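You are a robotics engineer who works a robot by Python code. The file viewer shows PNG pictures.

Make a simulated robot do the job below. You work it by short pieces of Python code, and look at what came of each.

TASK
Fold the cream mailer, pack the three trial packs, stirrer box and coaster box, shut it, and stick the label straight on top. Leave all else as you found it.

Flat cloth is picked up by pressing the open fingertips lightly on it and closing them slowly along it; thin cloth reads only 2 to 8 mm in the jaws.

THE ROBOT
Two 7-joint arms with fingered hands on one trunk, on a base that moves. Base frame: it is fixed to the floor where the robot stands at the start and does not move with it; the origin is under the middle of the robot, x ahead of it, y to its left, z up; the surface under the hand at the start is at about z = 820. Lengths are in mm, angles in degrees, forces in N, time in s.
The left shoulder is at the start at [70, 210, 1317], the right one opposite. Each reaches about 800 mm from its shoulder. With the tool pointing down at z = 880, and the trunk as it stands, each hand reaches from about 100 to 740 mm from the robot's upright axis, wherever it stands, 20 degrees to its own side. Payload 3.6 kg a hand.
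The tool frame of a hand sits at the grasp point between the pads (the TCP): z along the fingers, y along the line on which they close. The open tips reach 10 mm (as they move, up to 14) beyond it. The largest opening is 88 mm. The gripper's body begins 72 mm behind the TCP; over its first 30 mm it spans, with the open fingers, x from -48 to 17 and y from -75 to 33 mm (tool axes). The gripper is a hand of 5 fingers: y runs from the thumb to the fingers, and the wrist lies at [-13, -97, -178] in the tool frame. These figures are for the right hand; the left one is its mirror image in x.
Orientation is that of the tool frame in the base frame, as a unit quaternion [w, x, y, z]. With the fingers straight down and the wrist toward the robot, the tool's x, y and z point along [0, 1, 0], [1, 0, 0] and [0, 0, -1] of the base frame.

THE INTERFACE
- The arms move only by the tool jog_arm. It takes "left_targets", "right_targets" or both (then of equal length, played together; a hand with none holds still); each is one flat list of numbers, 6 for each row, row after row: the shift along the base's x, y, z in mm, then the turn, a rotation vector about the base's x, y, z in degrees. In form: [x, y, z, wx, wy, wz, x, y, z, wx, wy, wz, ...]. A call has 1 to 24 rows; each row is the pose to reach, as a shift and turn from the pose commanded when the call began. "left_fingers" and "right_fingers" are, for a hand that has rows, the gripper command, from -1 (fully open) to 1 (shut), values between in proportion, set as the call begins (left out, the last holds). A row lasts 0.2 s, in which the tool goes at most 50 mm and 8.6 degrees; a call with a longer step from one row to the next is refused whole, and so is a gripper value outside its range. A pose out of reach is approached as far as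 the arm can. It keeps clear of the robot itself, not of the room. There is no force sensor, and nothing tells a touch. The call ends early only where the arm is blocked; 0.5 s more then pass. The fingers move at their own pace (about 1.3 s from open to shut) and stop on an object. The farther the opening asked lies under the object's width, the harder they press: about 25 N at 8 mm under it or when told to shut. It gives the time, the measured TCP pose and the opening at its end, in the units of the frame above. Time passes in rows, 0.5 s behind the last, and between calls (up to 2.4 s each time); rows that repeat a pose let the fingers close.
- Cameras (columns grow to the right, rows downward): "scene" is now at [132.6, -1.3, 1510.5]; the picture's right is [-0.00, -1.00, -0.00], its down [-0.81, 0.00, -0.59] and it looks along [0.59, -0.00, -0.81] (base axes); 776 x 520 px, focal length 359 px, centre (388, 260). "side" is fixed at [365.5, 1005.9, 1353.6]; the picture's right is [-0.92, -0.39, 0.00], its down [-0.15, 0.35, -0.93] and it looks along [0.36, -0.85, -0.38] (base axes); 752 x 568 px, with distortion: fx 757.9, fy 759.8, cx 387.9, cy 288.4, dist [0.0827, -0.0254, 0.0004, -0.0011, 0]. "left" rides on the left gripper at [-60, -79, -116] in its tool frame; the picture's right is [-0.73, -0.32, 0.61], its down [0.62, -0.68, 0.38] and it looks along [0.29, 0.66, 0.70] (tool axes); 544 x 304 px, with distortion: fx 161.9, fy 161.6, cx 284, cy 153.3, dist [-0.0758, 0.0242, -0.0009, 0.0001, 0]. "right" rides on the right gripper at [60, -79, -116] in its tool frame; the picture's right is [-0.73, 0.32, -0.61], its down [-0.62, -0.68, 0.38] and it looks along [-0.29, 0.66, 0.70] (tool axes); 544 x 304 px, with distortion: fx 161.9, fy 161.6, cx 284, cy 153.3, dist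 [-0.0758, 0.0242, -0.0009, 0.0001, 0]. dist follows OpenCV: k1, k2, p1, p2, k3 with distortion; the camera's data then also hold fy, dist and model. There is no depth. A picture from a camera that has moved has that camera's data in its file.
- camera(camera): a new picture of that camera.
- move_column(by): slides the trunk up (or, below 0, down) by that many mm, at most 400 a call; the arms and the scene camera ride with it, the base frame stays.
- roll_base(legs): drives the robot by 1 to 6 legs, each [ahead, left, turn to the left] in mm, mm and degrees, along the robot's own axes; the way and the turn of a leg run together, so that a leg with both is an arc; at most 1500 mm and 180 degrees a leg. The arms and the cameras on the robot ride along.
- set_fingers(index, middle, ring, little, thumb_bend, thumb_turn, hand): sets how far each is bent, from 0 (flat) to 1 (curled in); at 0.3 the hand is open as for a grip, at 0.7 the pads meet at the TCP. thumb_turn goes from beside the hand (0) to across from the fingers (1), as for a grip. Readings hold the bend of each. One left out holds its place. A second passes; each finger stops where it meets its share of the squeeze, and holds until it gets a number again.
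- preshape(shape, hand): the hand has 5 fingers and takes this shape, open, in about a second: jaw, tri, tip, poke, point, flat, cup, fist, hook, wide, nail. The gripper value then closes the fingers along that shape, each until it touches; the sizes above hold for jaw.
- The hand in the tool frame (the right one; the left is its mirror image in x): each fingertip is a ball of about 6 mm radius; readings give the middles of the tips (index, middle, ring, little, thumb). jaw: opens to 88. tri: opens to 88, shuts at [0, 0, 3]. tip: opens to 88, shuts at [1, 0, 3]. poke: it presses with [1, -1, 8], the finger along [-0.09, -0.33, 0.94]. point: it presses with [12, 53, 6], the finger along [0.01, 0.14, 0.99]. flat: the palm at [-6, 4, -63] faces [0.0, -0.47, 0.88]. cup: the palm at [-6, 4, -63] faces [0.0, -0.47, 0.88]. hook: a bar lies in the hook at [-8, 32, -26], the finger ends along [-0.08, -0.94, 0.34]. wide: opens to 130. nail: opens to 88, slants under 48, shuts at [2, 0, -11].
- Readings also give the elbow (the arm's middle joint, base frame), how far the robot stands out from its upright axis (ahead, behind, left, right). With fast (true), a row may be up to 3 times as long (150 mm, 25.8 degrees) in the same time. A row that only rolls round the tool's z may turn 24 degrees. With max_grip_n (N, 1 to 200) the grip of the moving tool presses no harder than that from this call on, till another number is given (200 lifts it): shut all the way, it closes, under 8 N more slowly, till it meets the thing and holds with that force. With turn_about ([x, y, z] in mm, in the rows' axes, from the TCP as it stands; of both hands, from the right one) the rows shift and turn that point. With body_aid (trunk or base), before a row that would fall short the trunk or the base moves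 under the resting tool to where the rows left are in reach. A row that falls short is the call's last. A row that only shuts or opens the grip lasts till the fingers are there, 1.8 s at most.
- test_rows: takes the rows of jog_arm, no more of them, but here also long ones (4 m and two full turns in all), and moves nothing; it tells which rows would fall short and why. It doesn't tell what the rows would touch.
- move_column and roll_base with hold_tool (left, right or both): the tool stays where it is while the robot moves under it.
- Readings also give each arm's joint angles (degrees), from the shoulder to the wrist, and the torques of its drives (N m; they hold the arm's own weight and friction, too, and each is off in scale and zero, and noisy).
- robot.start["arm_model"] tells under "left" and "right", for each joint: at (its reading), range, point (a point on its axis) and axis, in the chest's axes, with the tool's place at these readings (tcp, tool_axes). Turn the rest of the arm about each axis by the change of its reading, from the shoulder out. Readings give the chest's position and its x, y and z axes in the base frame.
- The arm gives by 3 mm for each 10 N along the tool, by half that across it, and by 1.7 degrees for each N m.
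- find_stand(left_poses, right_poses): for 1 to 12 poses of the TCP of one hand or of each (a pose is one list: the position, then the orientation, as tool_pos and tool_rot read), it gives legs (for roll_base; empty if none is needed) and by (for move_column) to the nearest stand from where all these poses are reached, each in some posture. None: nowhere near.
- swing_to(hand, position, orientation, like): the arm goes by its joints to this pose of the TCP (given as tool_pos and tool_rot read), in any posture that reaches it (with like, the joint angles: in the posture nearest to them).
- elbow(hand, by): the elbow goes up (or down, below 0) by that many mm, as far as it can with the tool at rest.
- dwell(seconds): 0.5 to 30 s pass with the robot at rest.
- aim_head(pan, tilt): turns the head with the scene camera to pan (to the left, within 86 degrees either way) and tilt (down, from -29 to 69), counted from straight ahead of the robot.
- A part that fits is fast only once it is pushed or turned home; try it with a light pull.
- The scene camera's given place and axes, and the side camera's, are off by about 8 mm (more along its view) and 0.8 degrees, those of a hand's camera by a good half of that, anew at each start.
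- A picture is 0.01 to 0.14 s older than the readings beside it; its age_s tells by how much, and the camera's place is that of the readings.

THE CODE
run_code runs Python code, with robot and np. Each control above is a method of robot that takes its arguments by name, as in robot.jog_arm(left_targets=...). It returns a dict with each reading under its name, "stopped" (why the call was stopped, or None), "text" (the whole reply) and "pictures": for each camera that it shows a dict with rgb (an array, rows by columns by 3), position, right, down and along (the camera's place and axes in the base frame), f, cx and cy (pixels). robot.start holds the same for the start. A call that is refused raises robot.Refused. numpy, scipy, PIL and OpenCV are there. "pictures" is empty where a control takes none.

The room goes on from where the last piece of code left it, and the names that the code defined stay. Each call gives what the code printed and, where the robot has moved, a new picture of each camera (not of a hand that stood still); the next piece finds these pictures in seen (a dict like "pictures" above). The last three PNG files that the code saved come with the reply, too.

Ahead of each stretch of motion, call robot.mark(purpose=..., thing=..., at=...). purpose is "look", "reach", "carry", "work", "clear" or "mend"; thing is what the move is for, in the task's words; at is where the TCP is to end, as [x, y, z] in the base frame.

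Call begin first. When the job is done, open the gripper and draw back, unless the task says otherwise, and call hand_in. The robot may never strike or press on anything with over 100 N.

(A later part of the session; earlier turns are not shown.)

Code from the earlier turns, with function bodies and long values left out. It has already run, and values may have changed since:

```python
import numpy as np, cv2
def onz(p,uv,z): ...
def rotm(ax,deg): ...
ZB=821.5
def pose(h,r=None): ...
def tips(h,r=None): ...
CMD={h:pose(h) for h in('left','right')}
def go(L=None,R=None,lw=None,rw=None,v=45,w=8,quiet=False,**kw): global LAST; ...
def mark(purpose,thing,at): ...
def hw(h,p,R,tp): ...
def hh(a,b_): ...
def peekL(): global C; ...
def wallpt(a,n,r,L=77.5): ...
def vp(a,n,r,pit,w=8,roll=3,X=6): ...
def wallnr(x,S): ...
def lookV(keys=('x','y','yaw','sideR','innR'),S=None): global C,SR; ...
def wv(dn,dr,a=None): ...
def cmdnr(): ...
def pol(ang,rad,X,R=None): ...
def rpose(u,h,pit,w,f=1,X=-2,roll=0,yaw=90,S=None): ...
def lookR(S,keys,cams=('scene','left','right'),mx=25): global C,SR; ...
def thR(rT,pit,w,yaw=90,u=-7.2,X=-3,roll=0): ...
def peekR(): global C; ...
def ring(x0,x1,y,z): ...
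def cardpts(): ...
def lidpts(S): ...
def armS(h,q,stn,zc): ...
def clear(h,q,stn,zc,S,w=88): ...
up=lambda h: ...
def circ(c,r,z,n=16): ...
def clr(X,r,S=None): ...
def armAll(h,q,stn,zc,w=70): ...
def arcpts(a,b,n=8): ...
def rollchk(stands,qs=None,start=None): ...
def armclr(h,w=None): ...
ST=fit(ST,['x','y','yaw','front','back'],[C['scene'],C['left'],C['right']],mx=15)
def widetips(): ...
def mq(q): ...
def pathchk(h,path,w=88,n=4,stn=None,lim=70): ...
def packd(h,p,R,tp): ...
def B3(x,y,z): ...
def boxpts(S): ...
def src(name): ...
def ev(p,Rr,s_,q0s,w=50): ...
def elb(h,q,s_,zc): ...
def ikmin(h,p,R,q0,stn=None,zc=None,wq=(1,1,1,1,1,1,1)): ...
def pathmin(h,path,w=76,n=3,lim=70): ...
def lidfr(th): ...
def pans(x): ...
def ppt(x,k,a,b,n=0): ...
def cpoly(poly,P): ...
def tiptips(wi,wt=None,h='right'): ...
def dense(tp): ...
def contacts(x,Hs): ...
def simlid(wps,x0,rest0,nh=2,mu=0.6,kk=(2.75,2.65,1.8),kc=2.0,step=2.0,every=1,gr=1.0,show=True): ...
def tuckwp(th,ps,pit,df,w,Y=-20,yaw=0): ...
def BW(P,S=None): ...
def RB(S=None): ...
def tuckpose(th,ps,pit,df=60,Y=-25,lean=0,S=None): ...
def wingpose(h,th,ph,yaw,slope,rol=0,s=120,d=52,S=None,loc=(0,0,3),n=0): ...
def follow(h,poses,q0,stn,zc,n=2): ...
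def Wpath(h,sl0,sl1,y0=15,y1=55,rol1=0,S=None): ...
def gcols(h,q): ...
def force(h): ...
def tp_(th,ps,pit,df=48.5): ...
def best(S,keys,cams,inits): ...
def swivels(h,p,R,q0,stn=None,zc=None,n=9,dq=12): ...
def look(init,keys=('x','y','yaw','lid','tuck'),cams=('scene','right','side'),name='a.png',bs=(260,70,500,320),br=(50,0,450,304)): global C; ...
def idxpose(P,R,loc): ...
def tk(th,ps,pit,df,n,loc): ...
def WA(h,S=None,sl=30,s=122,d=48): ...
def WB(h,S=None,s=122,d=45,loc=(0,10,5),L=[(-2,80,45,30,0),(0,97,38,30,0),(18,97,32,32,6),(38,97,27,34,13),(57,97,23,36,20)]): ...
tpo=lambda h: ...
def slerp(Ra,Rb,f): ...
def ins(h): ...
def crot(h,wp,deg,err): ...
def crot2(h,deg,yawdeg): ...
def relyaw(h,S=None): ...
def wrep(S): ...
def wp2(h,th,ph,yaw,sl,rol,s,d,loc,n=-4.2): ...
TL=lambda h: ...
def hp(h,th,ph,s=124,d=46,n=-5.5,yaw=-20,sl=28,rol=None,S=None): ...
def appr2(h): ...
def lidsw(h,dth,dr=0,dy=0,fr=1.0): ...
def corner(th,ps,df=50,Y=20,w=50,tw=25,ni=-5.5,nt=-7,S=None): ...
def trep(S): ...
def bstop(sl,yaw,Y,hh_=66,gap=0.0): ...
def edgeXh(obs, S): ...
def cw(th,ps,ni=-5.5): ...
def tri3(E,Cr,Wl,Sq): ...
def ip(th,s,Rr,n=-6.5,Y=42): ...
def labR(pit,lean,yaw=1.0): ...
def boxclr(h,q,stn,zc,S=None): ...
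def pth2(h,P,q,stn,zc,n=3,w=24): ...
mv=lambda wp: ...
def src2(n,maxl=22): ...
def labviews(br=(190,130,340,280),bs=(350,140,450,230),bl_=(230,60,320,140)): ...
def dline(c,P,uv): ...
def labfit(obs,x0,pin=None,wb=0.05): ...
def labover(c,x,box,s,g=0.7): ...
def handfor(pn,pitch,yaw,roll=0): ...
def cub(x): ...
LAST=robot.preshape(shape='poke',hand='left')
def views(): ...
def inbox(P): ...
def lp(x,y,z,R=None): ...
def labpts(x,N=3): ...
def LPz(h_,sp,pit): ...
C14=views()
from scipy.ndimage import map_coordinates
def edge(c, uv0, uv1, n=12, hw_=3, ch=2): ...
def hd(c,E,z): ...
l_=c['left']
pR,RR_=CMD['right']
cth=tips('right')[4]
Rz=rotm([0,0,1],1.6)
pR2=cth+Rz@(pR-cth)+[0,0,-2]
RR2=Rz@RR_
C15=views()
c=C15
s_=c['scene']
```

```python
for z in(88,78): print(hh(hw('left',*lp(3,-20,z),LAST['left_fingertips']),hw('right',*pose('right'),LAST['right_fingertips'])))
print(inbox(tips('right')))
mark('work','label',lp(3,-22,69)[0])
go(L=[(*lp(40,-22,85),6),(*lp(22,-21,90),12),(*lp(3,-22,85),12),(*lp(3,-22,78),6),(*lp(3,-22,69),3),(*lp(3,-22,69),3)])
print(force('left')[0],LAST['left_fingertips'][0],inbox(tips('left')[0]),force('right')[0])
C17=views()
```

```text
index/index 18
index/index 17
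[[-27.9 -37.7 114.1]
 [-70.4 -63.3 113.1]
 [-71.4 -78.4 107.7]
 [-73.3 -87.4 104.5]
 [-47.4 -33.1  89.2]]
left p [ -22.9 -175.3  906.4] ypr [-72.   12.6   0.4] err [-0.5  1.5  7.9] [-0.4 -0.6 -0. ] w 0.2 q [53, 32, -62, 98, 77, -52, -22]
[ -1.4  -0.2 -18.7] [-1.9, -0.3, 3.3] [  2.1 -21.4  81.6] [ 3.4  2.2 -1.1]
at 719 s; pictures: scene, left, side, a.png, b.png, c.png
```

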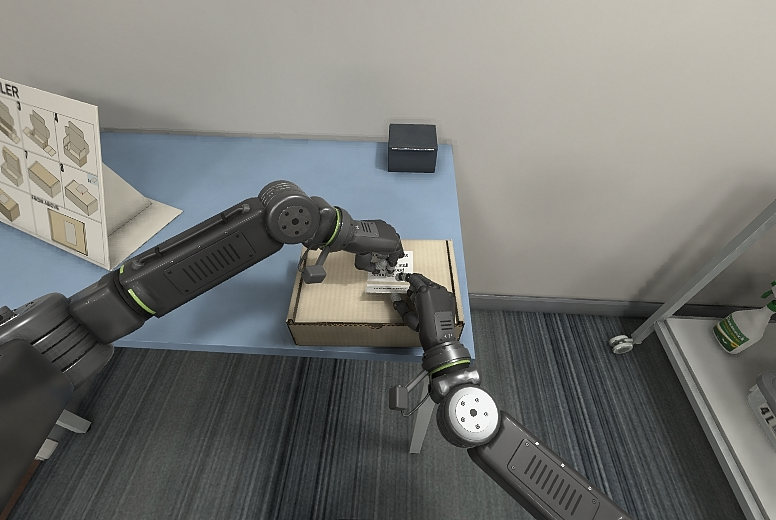

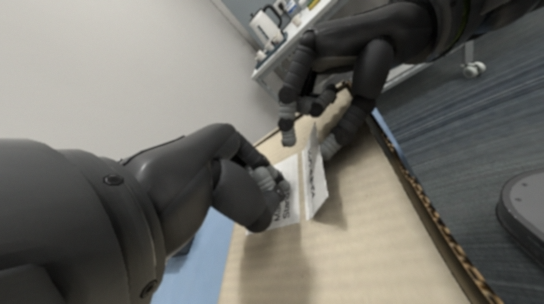

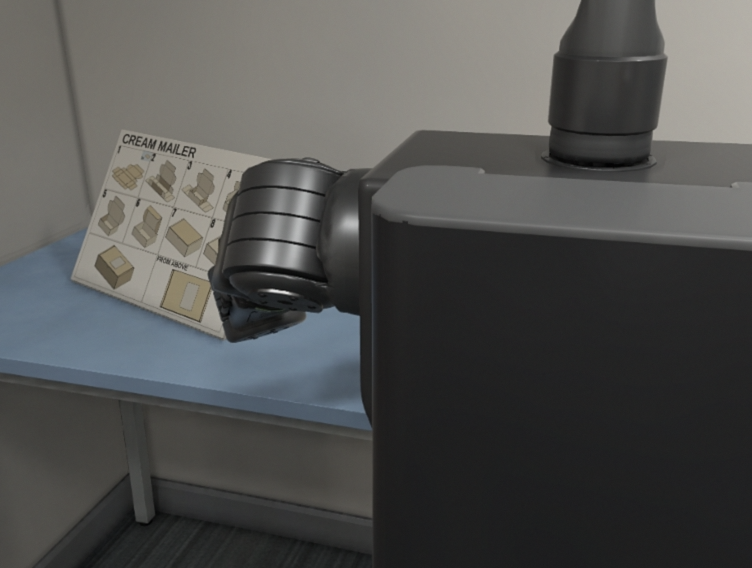

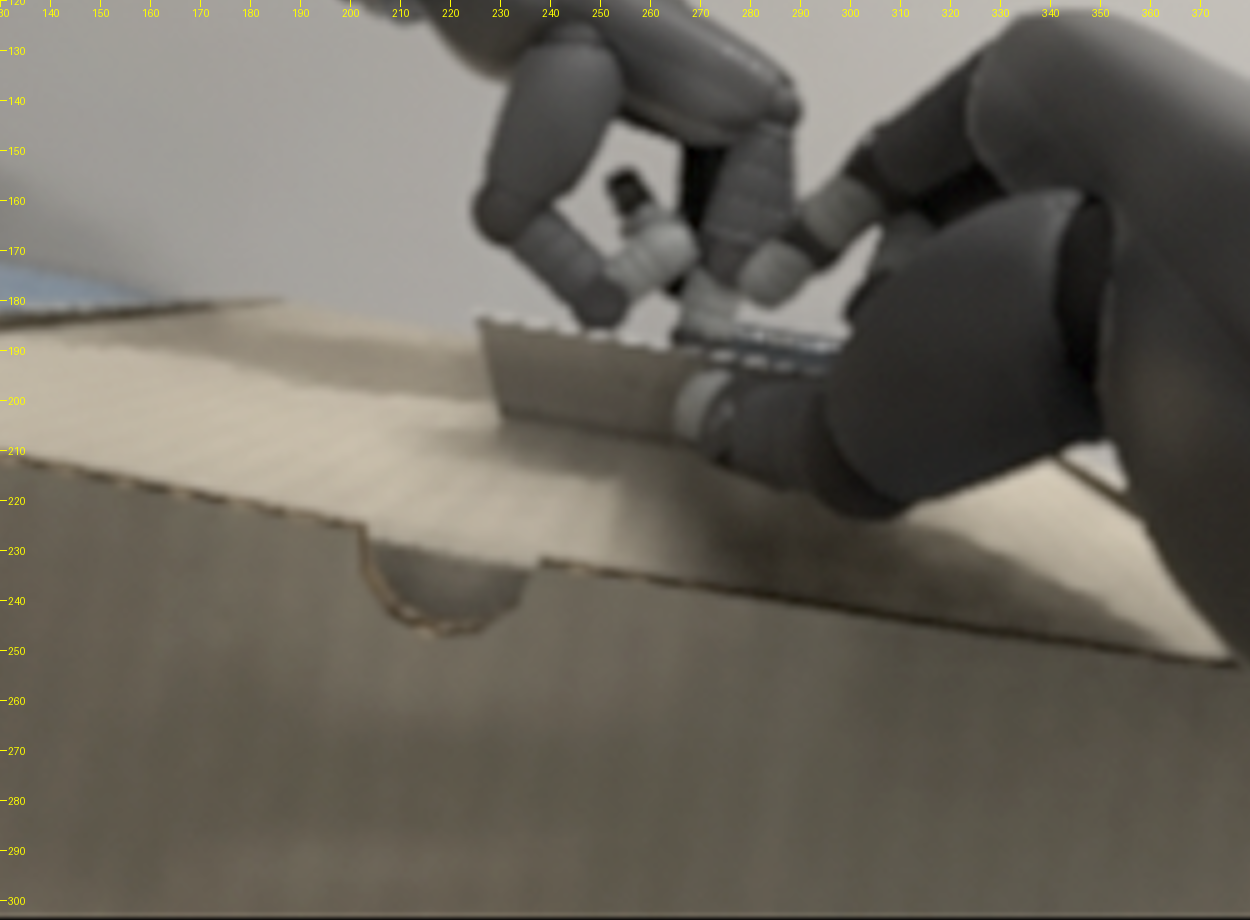

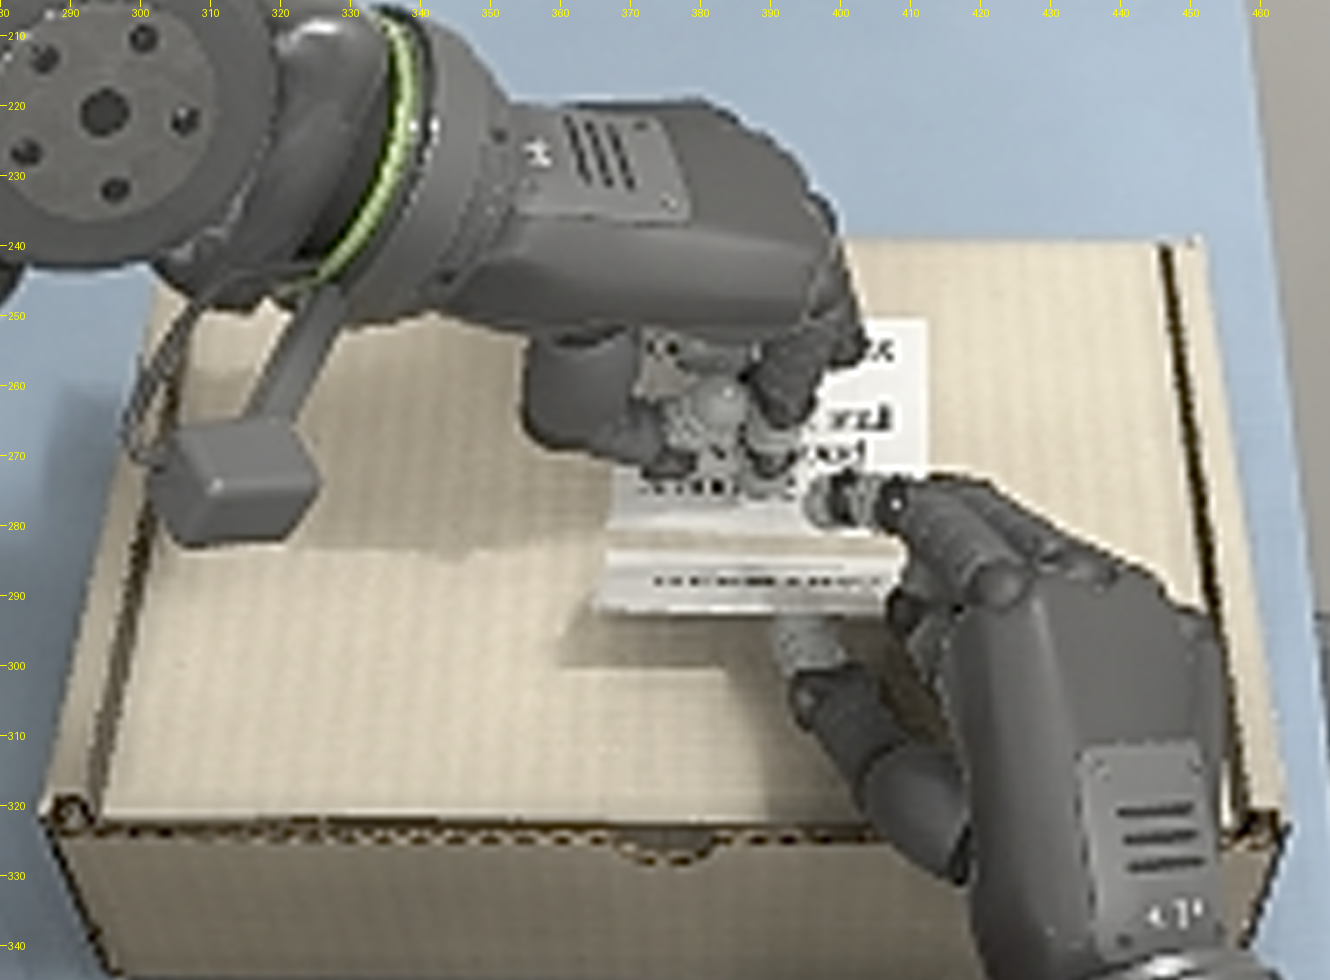

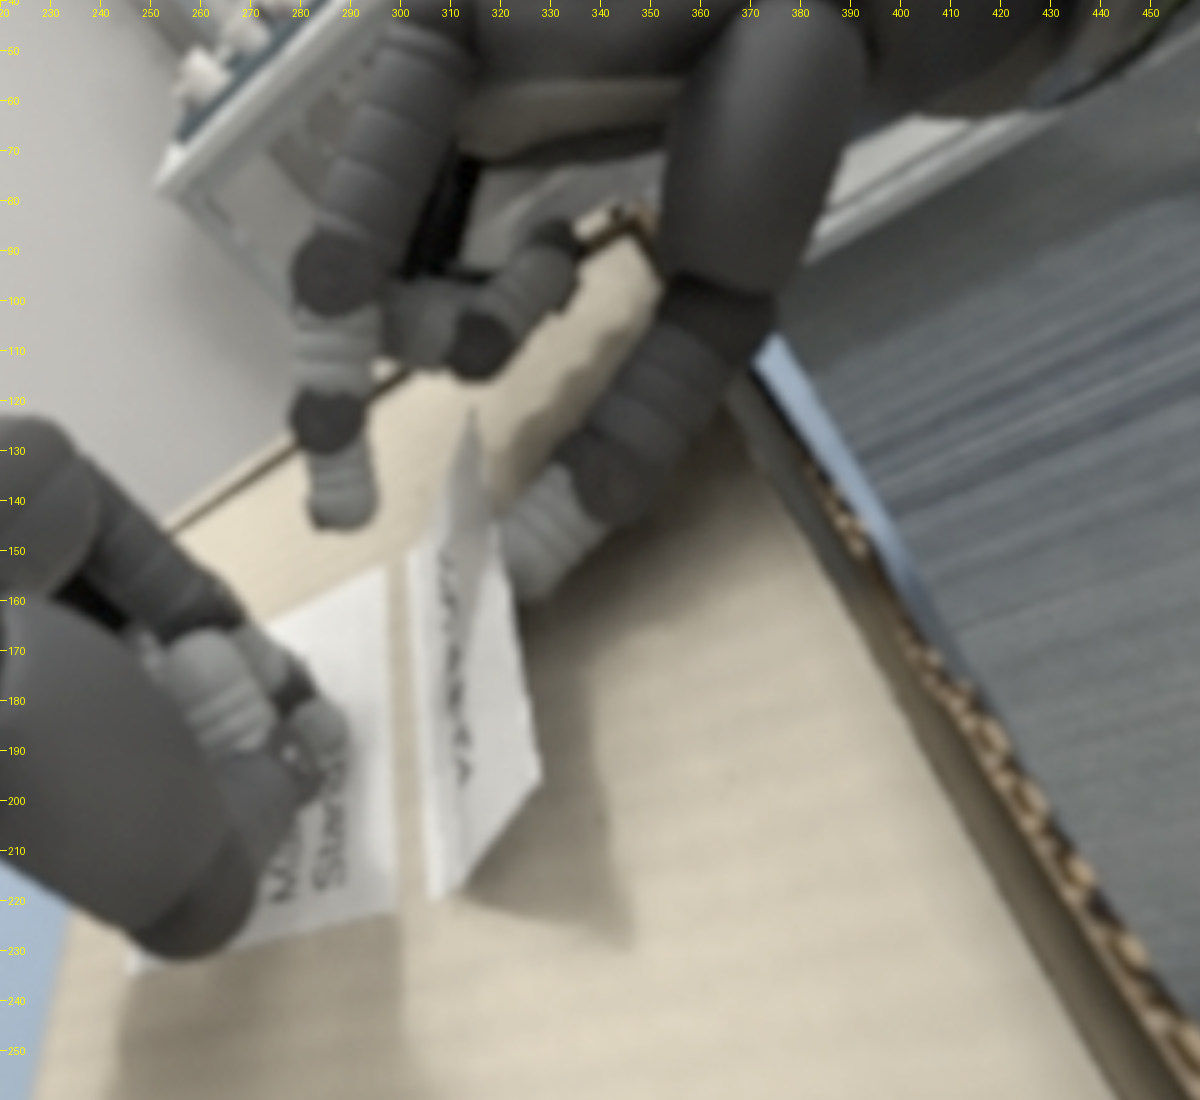

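```python
pR,RR_=CMD['right']; dx=RB()@[-1,0,0]
mark('clear','label',pR+12*dx+[0,0,3])
go(R=[(pR+12*dx+[0,0,3],RR_,2)])
print(force('left')[0],force('right')[0],LAST['right_fingertips'][4],inbox(tips('left')[0]))
C18=views()
```

```text
right p [ -78.7 -193.5  929.3] ypr [25.1 64.7 27.1] err [-0.1 -1.2  2.4] [-0.  -0.1 -0.3] w 16.5 q [-4, 27, -44, 121, 101, 33, -62]
[ -0.8   0.5 -17.6] [ 4.7  2.5 -1.7] [1.1, -15.4, 1.8] [  2.3 -22.4  83.2]
at 721 s; pictures: scene, right, side, a.png, b.png, c.png
```

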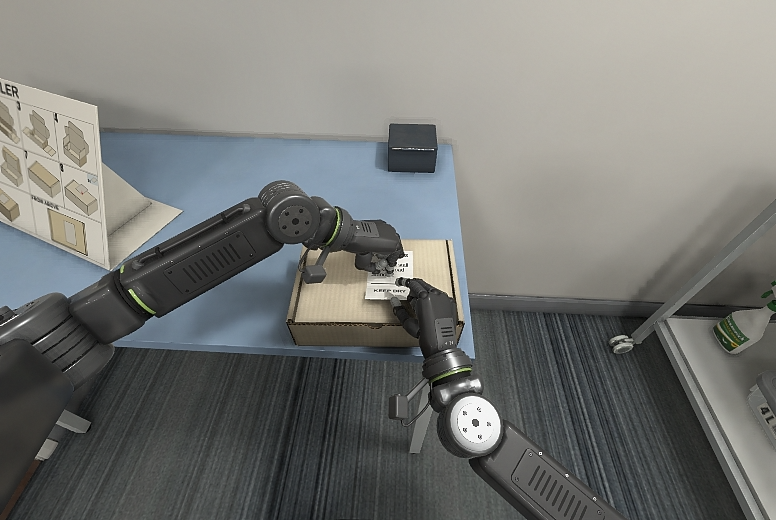

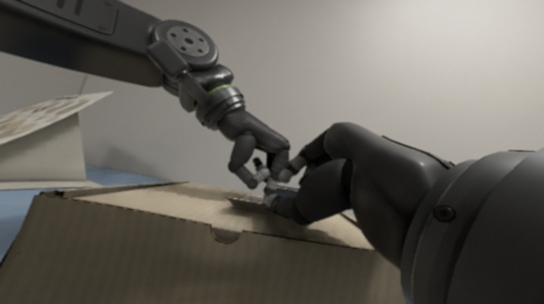

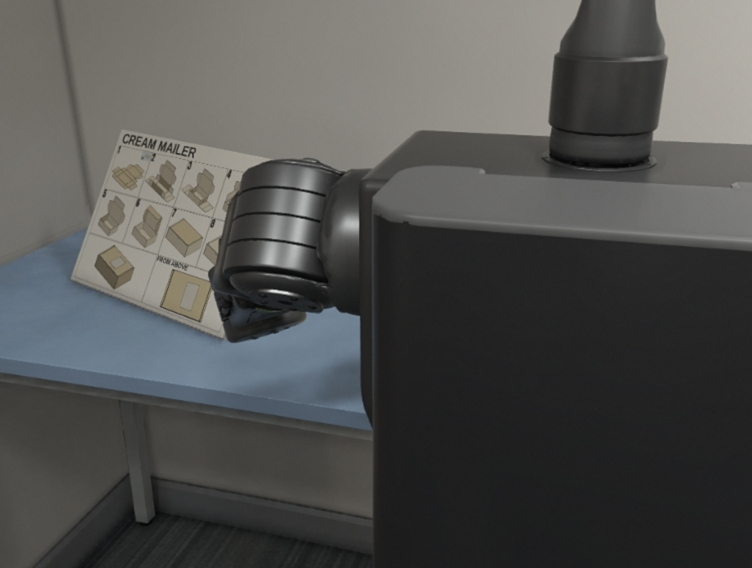

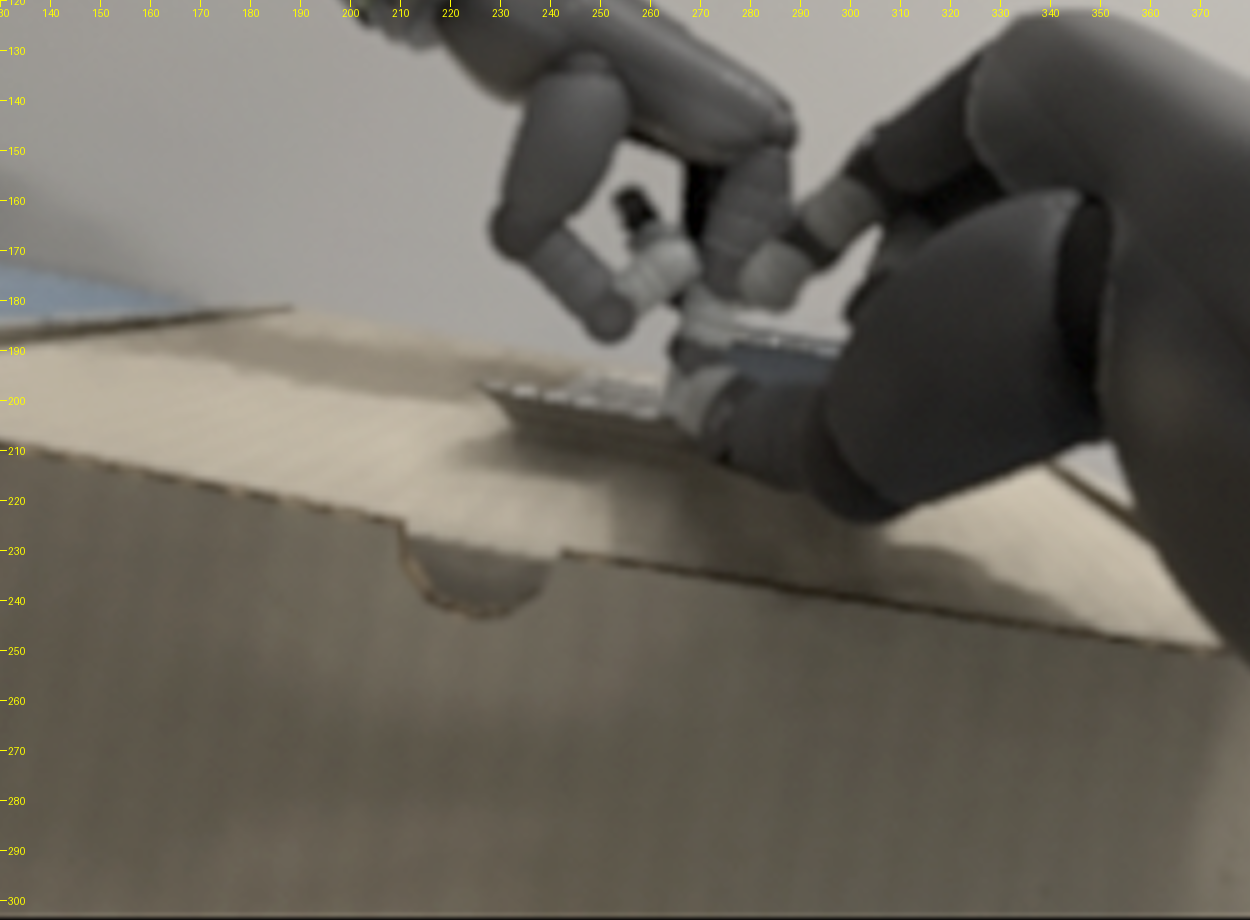

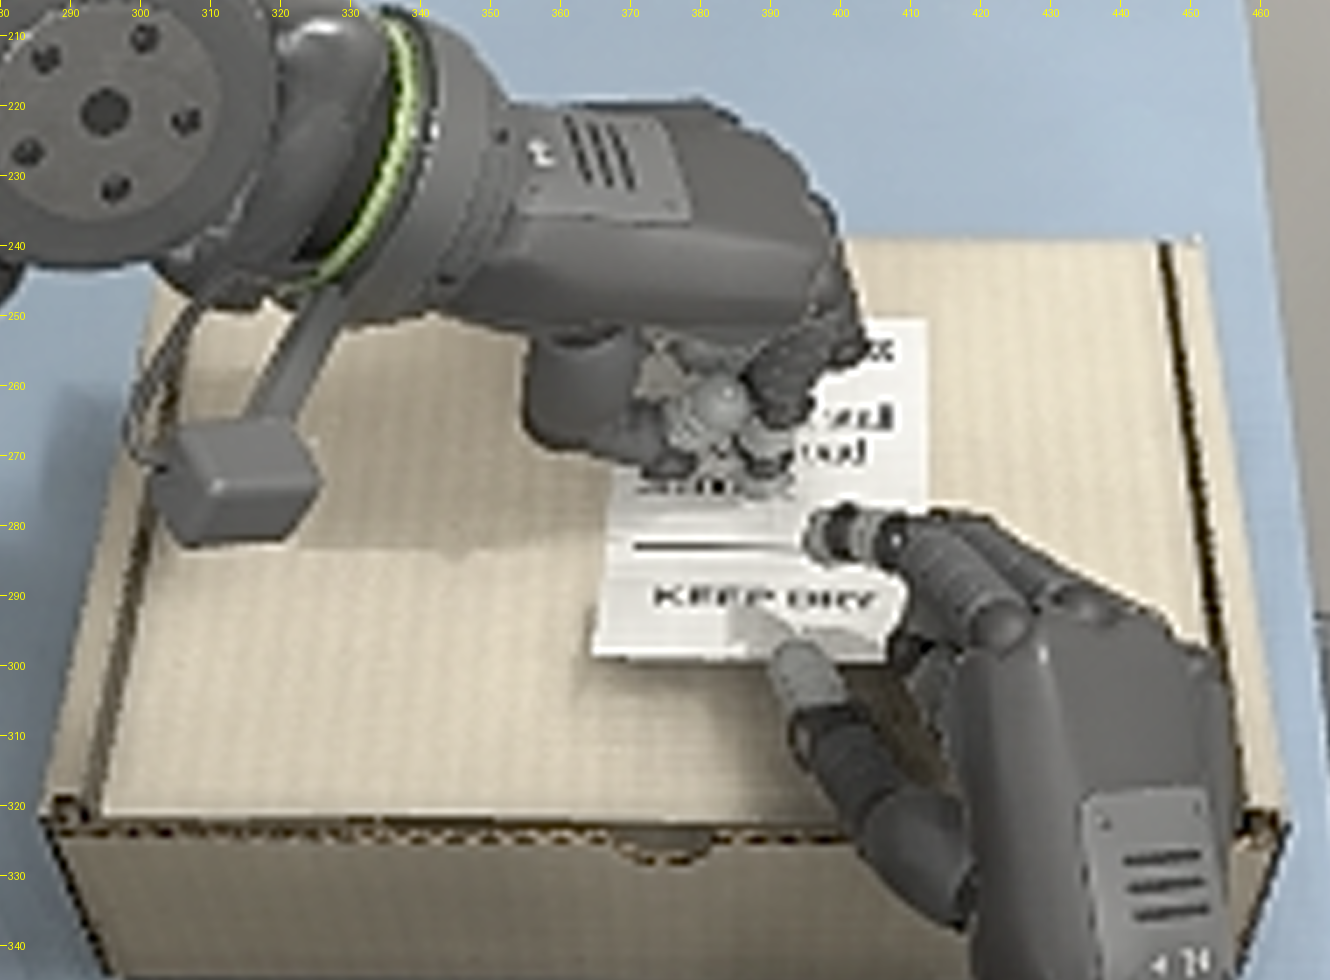

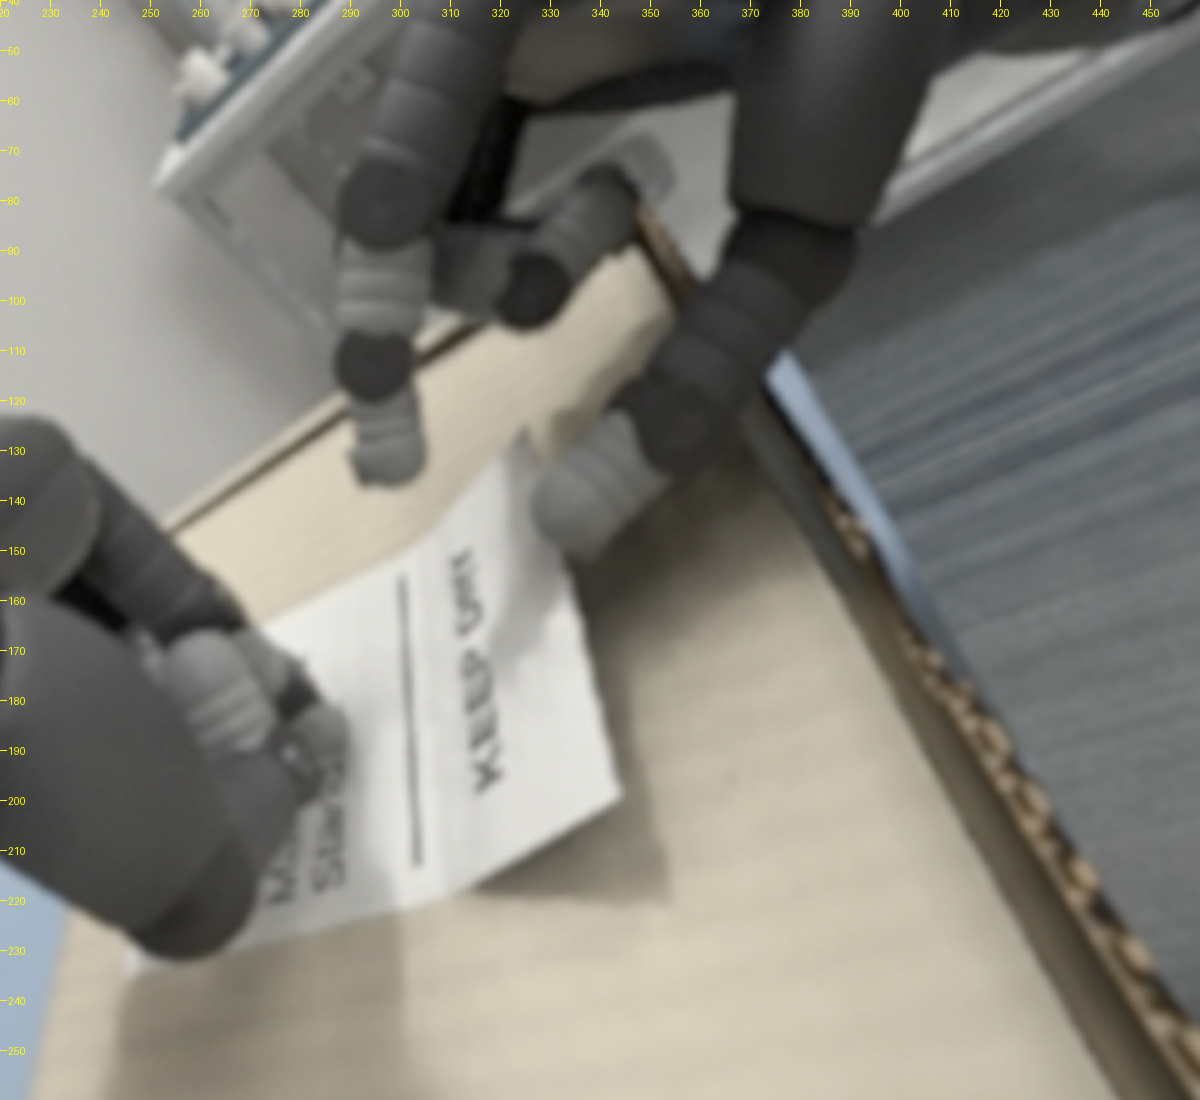

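```python
pR,RR_=CMD['right']
mark('clear','label',pR+[-50,-50,50])
go(R=[(pR+[-14,-3,10],RR_,14),(pR+[-45,-60,55],RR_,30)],quiet=True)
print(hh(hw('left',*lp(-38,-22,72),LAST['left_fingertips']),hw('right',*pose('right'),LAST['right_fingertips'])))
mark('work','label',lp(-38,-22,69)[0])
go(L=[(*lp(3,-22,84),6),(*lp(-18,-22,94),14),(*lp(-37,-22,92),14),(*lp(-38,-22,78),7),(*lp(-38,-22,68.5),3.5),(*lp(-38,-22,68.5),3)])
print(force('left')[0],LAST['left_fingertips'][0],inbox(tips('left')[0]))
C19=views()
```

```text
palm/index 65
left p [ -62.7 -178.7  906.1] ypr [-72.3  12.4   0.2] err [ 0.5 -0.2  8.1] [-0.3 -0.3 -0.3] w 0.2 q [50, 35, -63, 108, 71, -52, -15]
[ -0.9  -0.9 -16.6] [-1.9, -1.6, 2.0] [-38.3 -21.7  82.3]
at 725 s; pictures: scene, right, left, side, a.png, b.png, c.png
```

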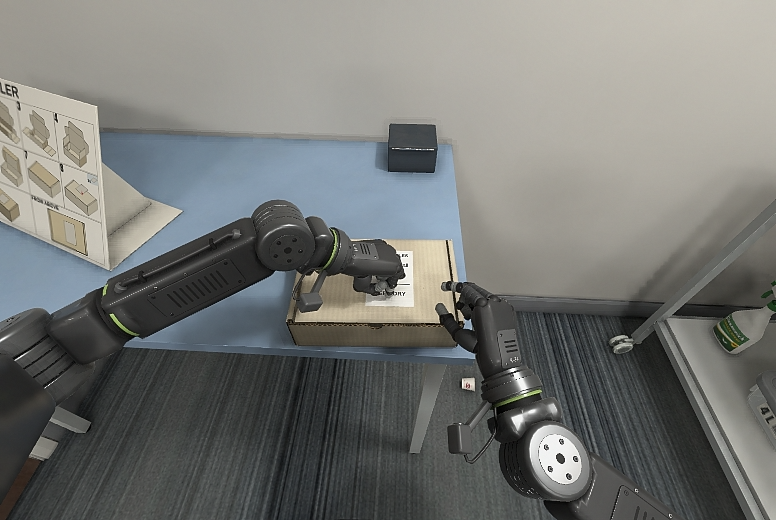

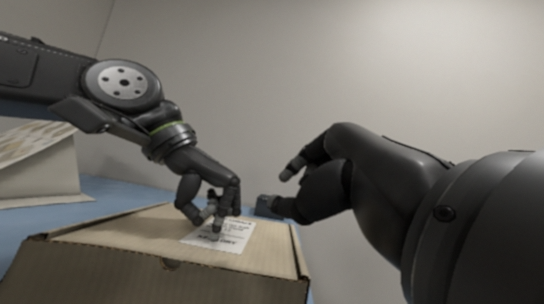

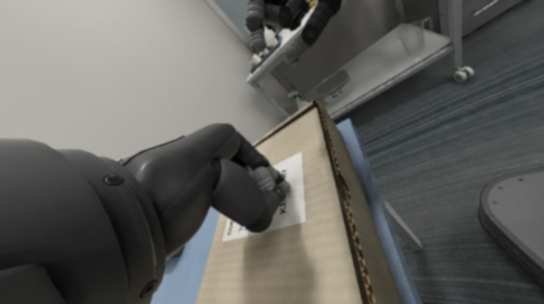

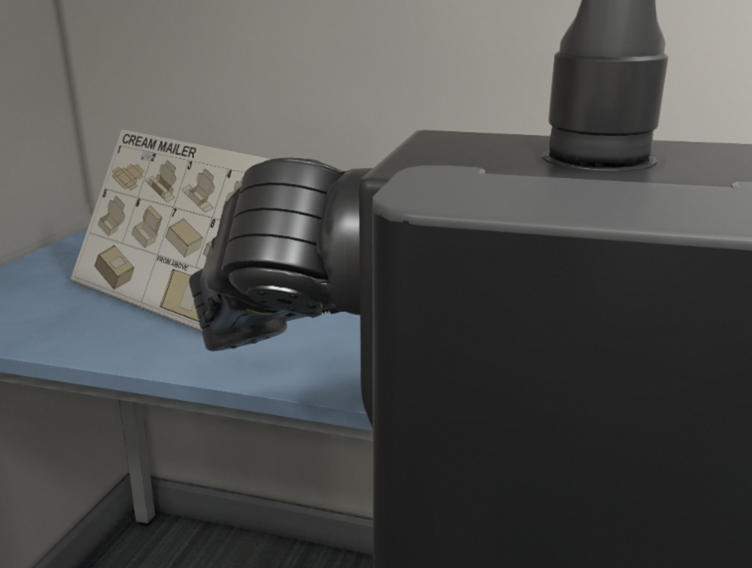

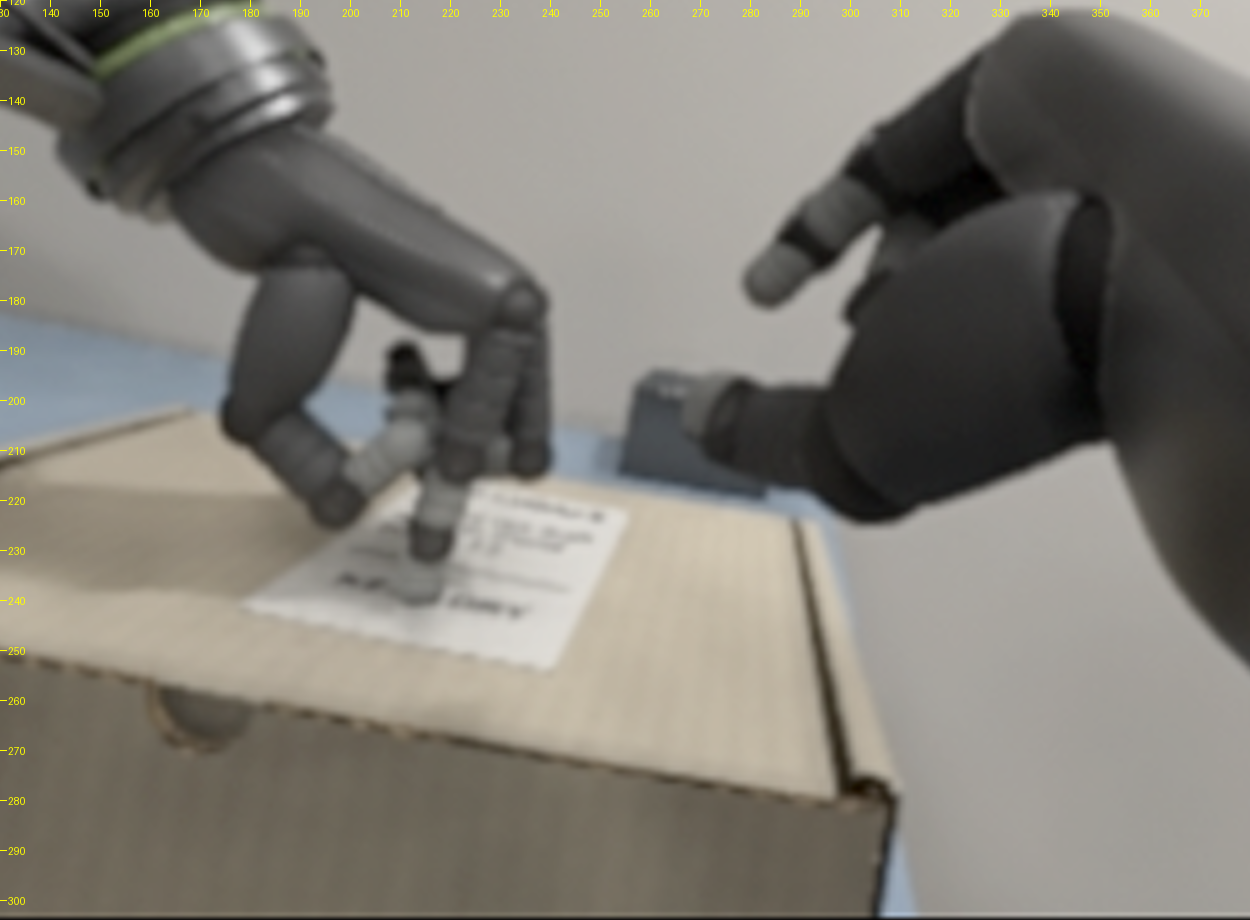

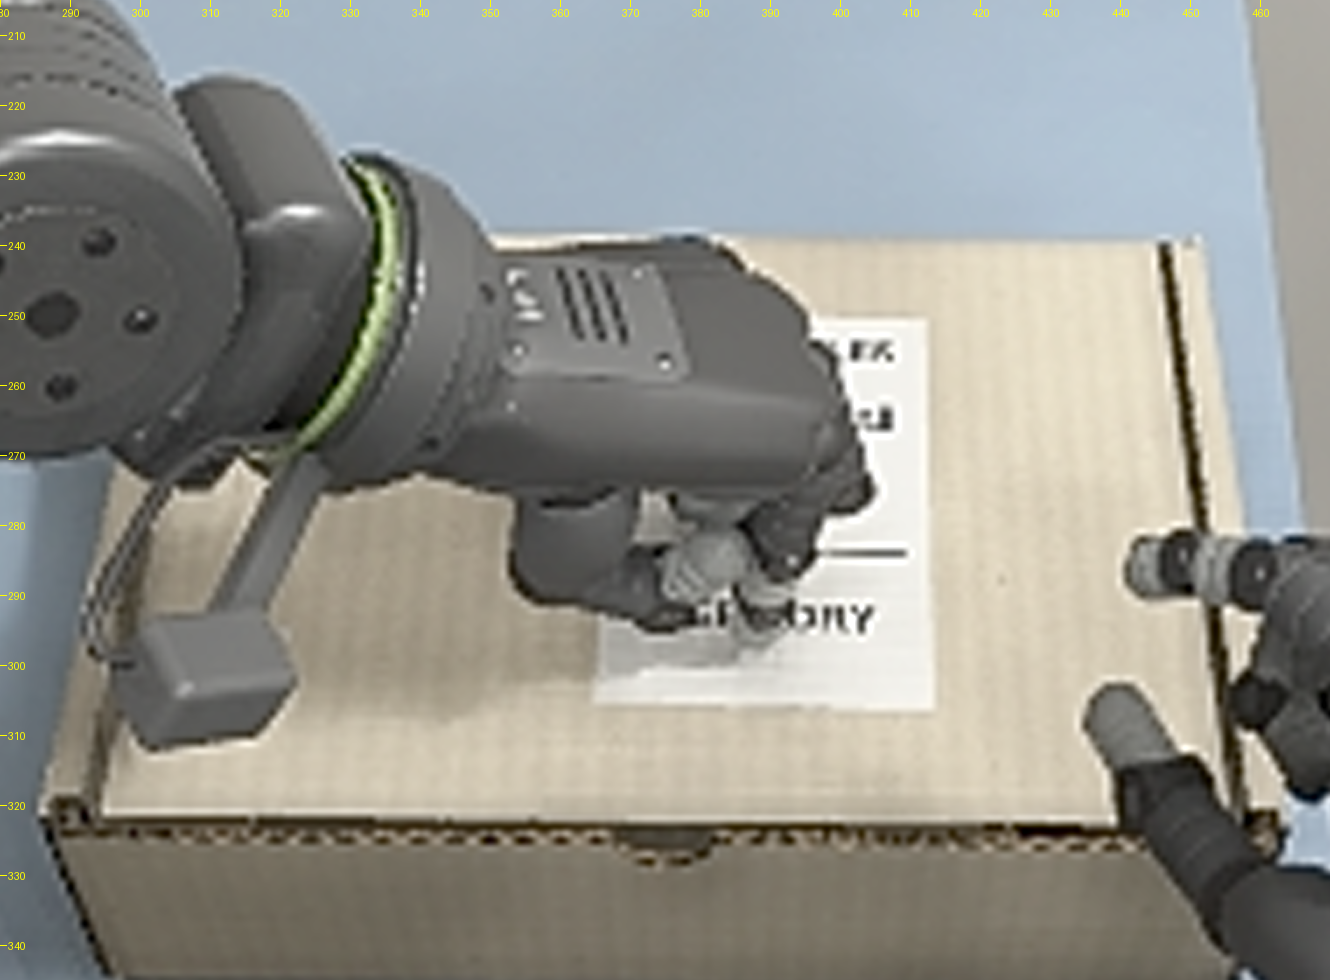

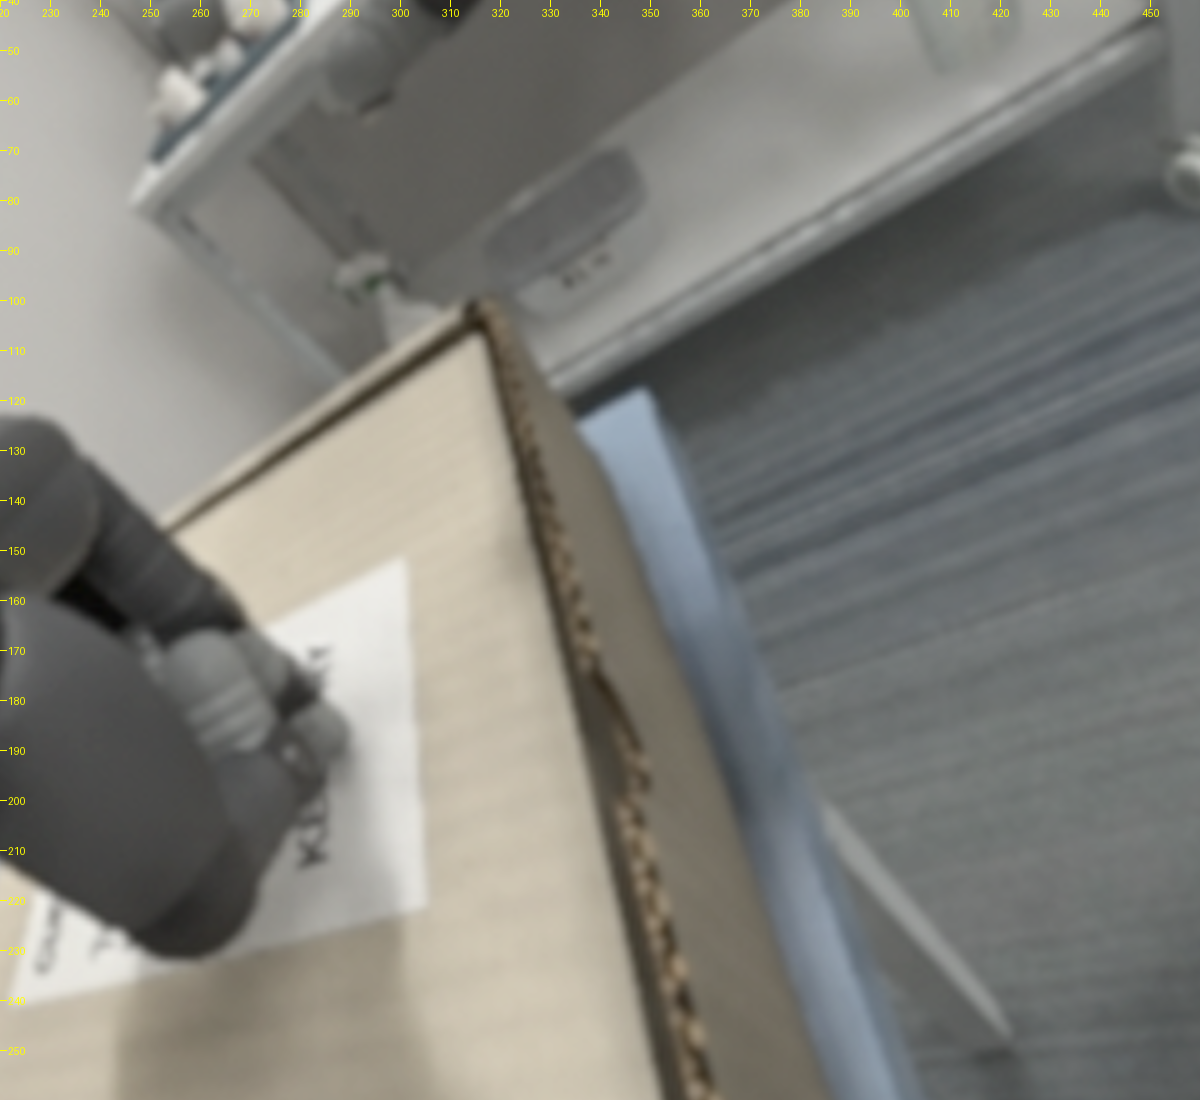

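```python
def press(x,y,frm,dz=8.5):
    zl=77.5+(x+38)/78*2
    go(L=[(*lp(frm[0],frm[1],86),9),(*lp((x+frm[0])/2,(y+frm[1])/2,90),25),(*lp(x,y,86),25),(*lp(x,y,zl),8),(*lp(x,y,zl-dz),4.3),(*lp(x,y,zl-dz),4)],quiet=True)
    print(x,y,force('left')[0],inbox(tips('left')[0]))
frm=(-38,-22)
for xy in[(-44,-47),(44,-48),(44,1),(-44,2)]:
    mark('work','label',lp(*xy,70)[0]); press(*xy,frm); frm=xy
mark('clear','label',lp(-50,130,170)[0])
go(L=[(*lp(*frm,88),10),(*lp(-46,30,120),30),(*lp(-50,130,170),40)])
C20=views()
```

```text
-44 -47 [ -1.2  -0.4 -16.1] [-44.4 -48.4  81.4]
44 -48 [  1.3   0.2 -13.7] [ 43.9 -47.4  84.2]
44 1 [ -1.7  -0.9 -16.3] [47.8 -1.5 83.4]
-44 2 [ -0.7   0.5 -15.8] [-44.6   1.2  82.1]
left p [ -80.8  -26.8 1000. ] ypr [-72.1  12.2   0.2] err [0.8 0.4 0.5] [-0.1 -0.2 -0.1] w 0.2 q [51, 60, -48, 117, 99, -60, -29]
at 736 s; pictures: scene, left, side, a.png, b.png, c.png
```

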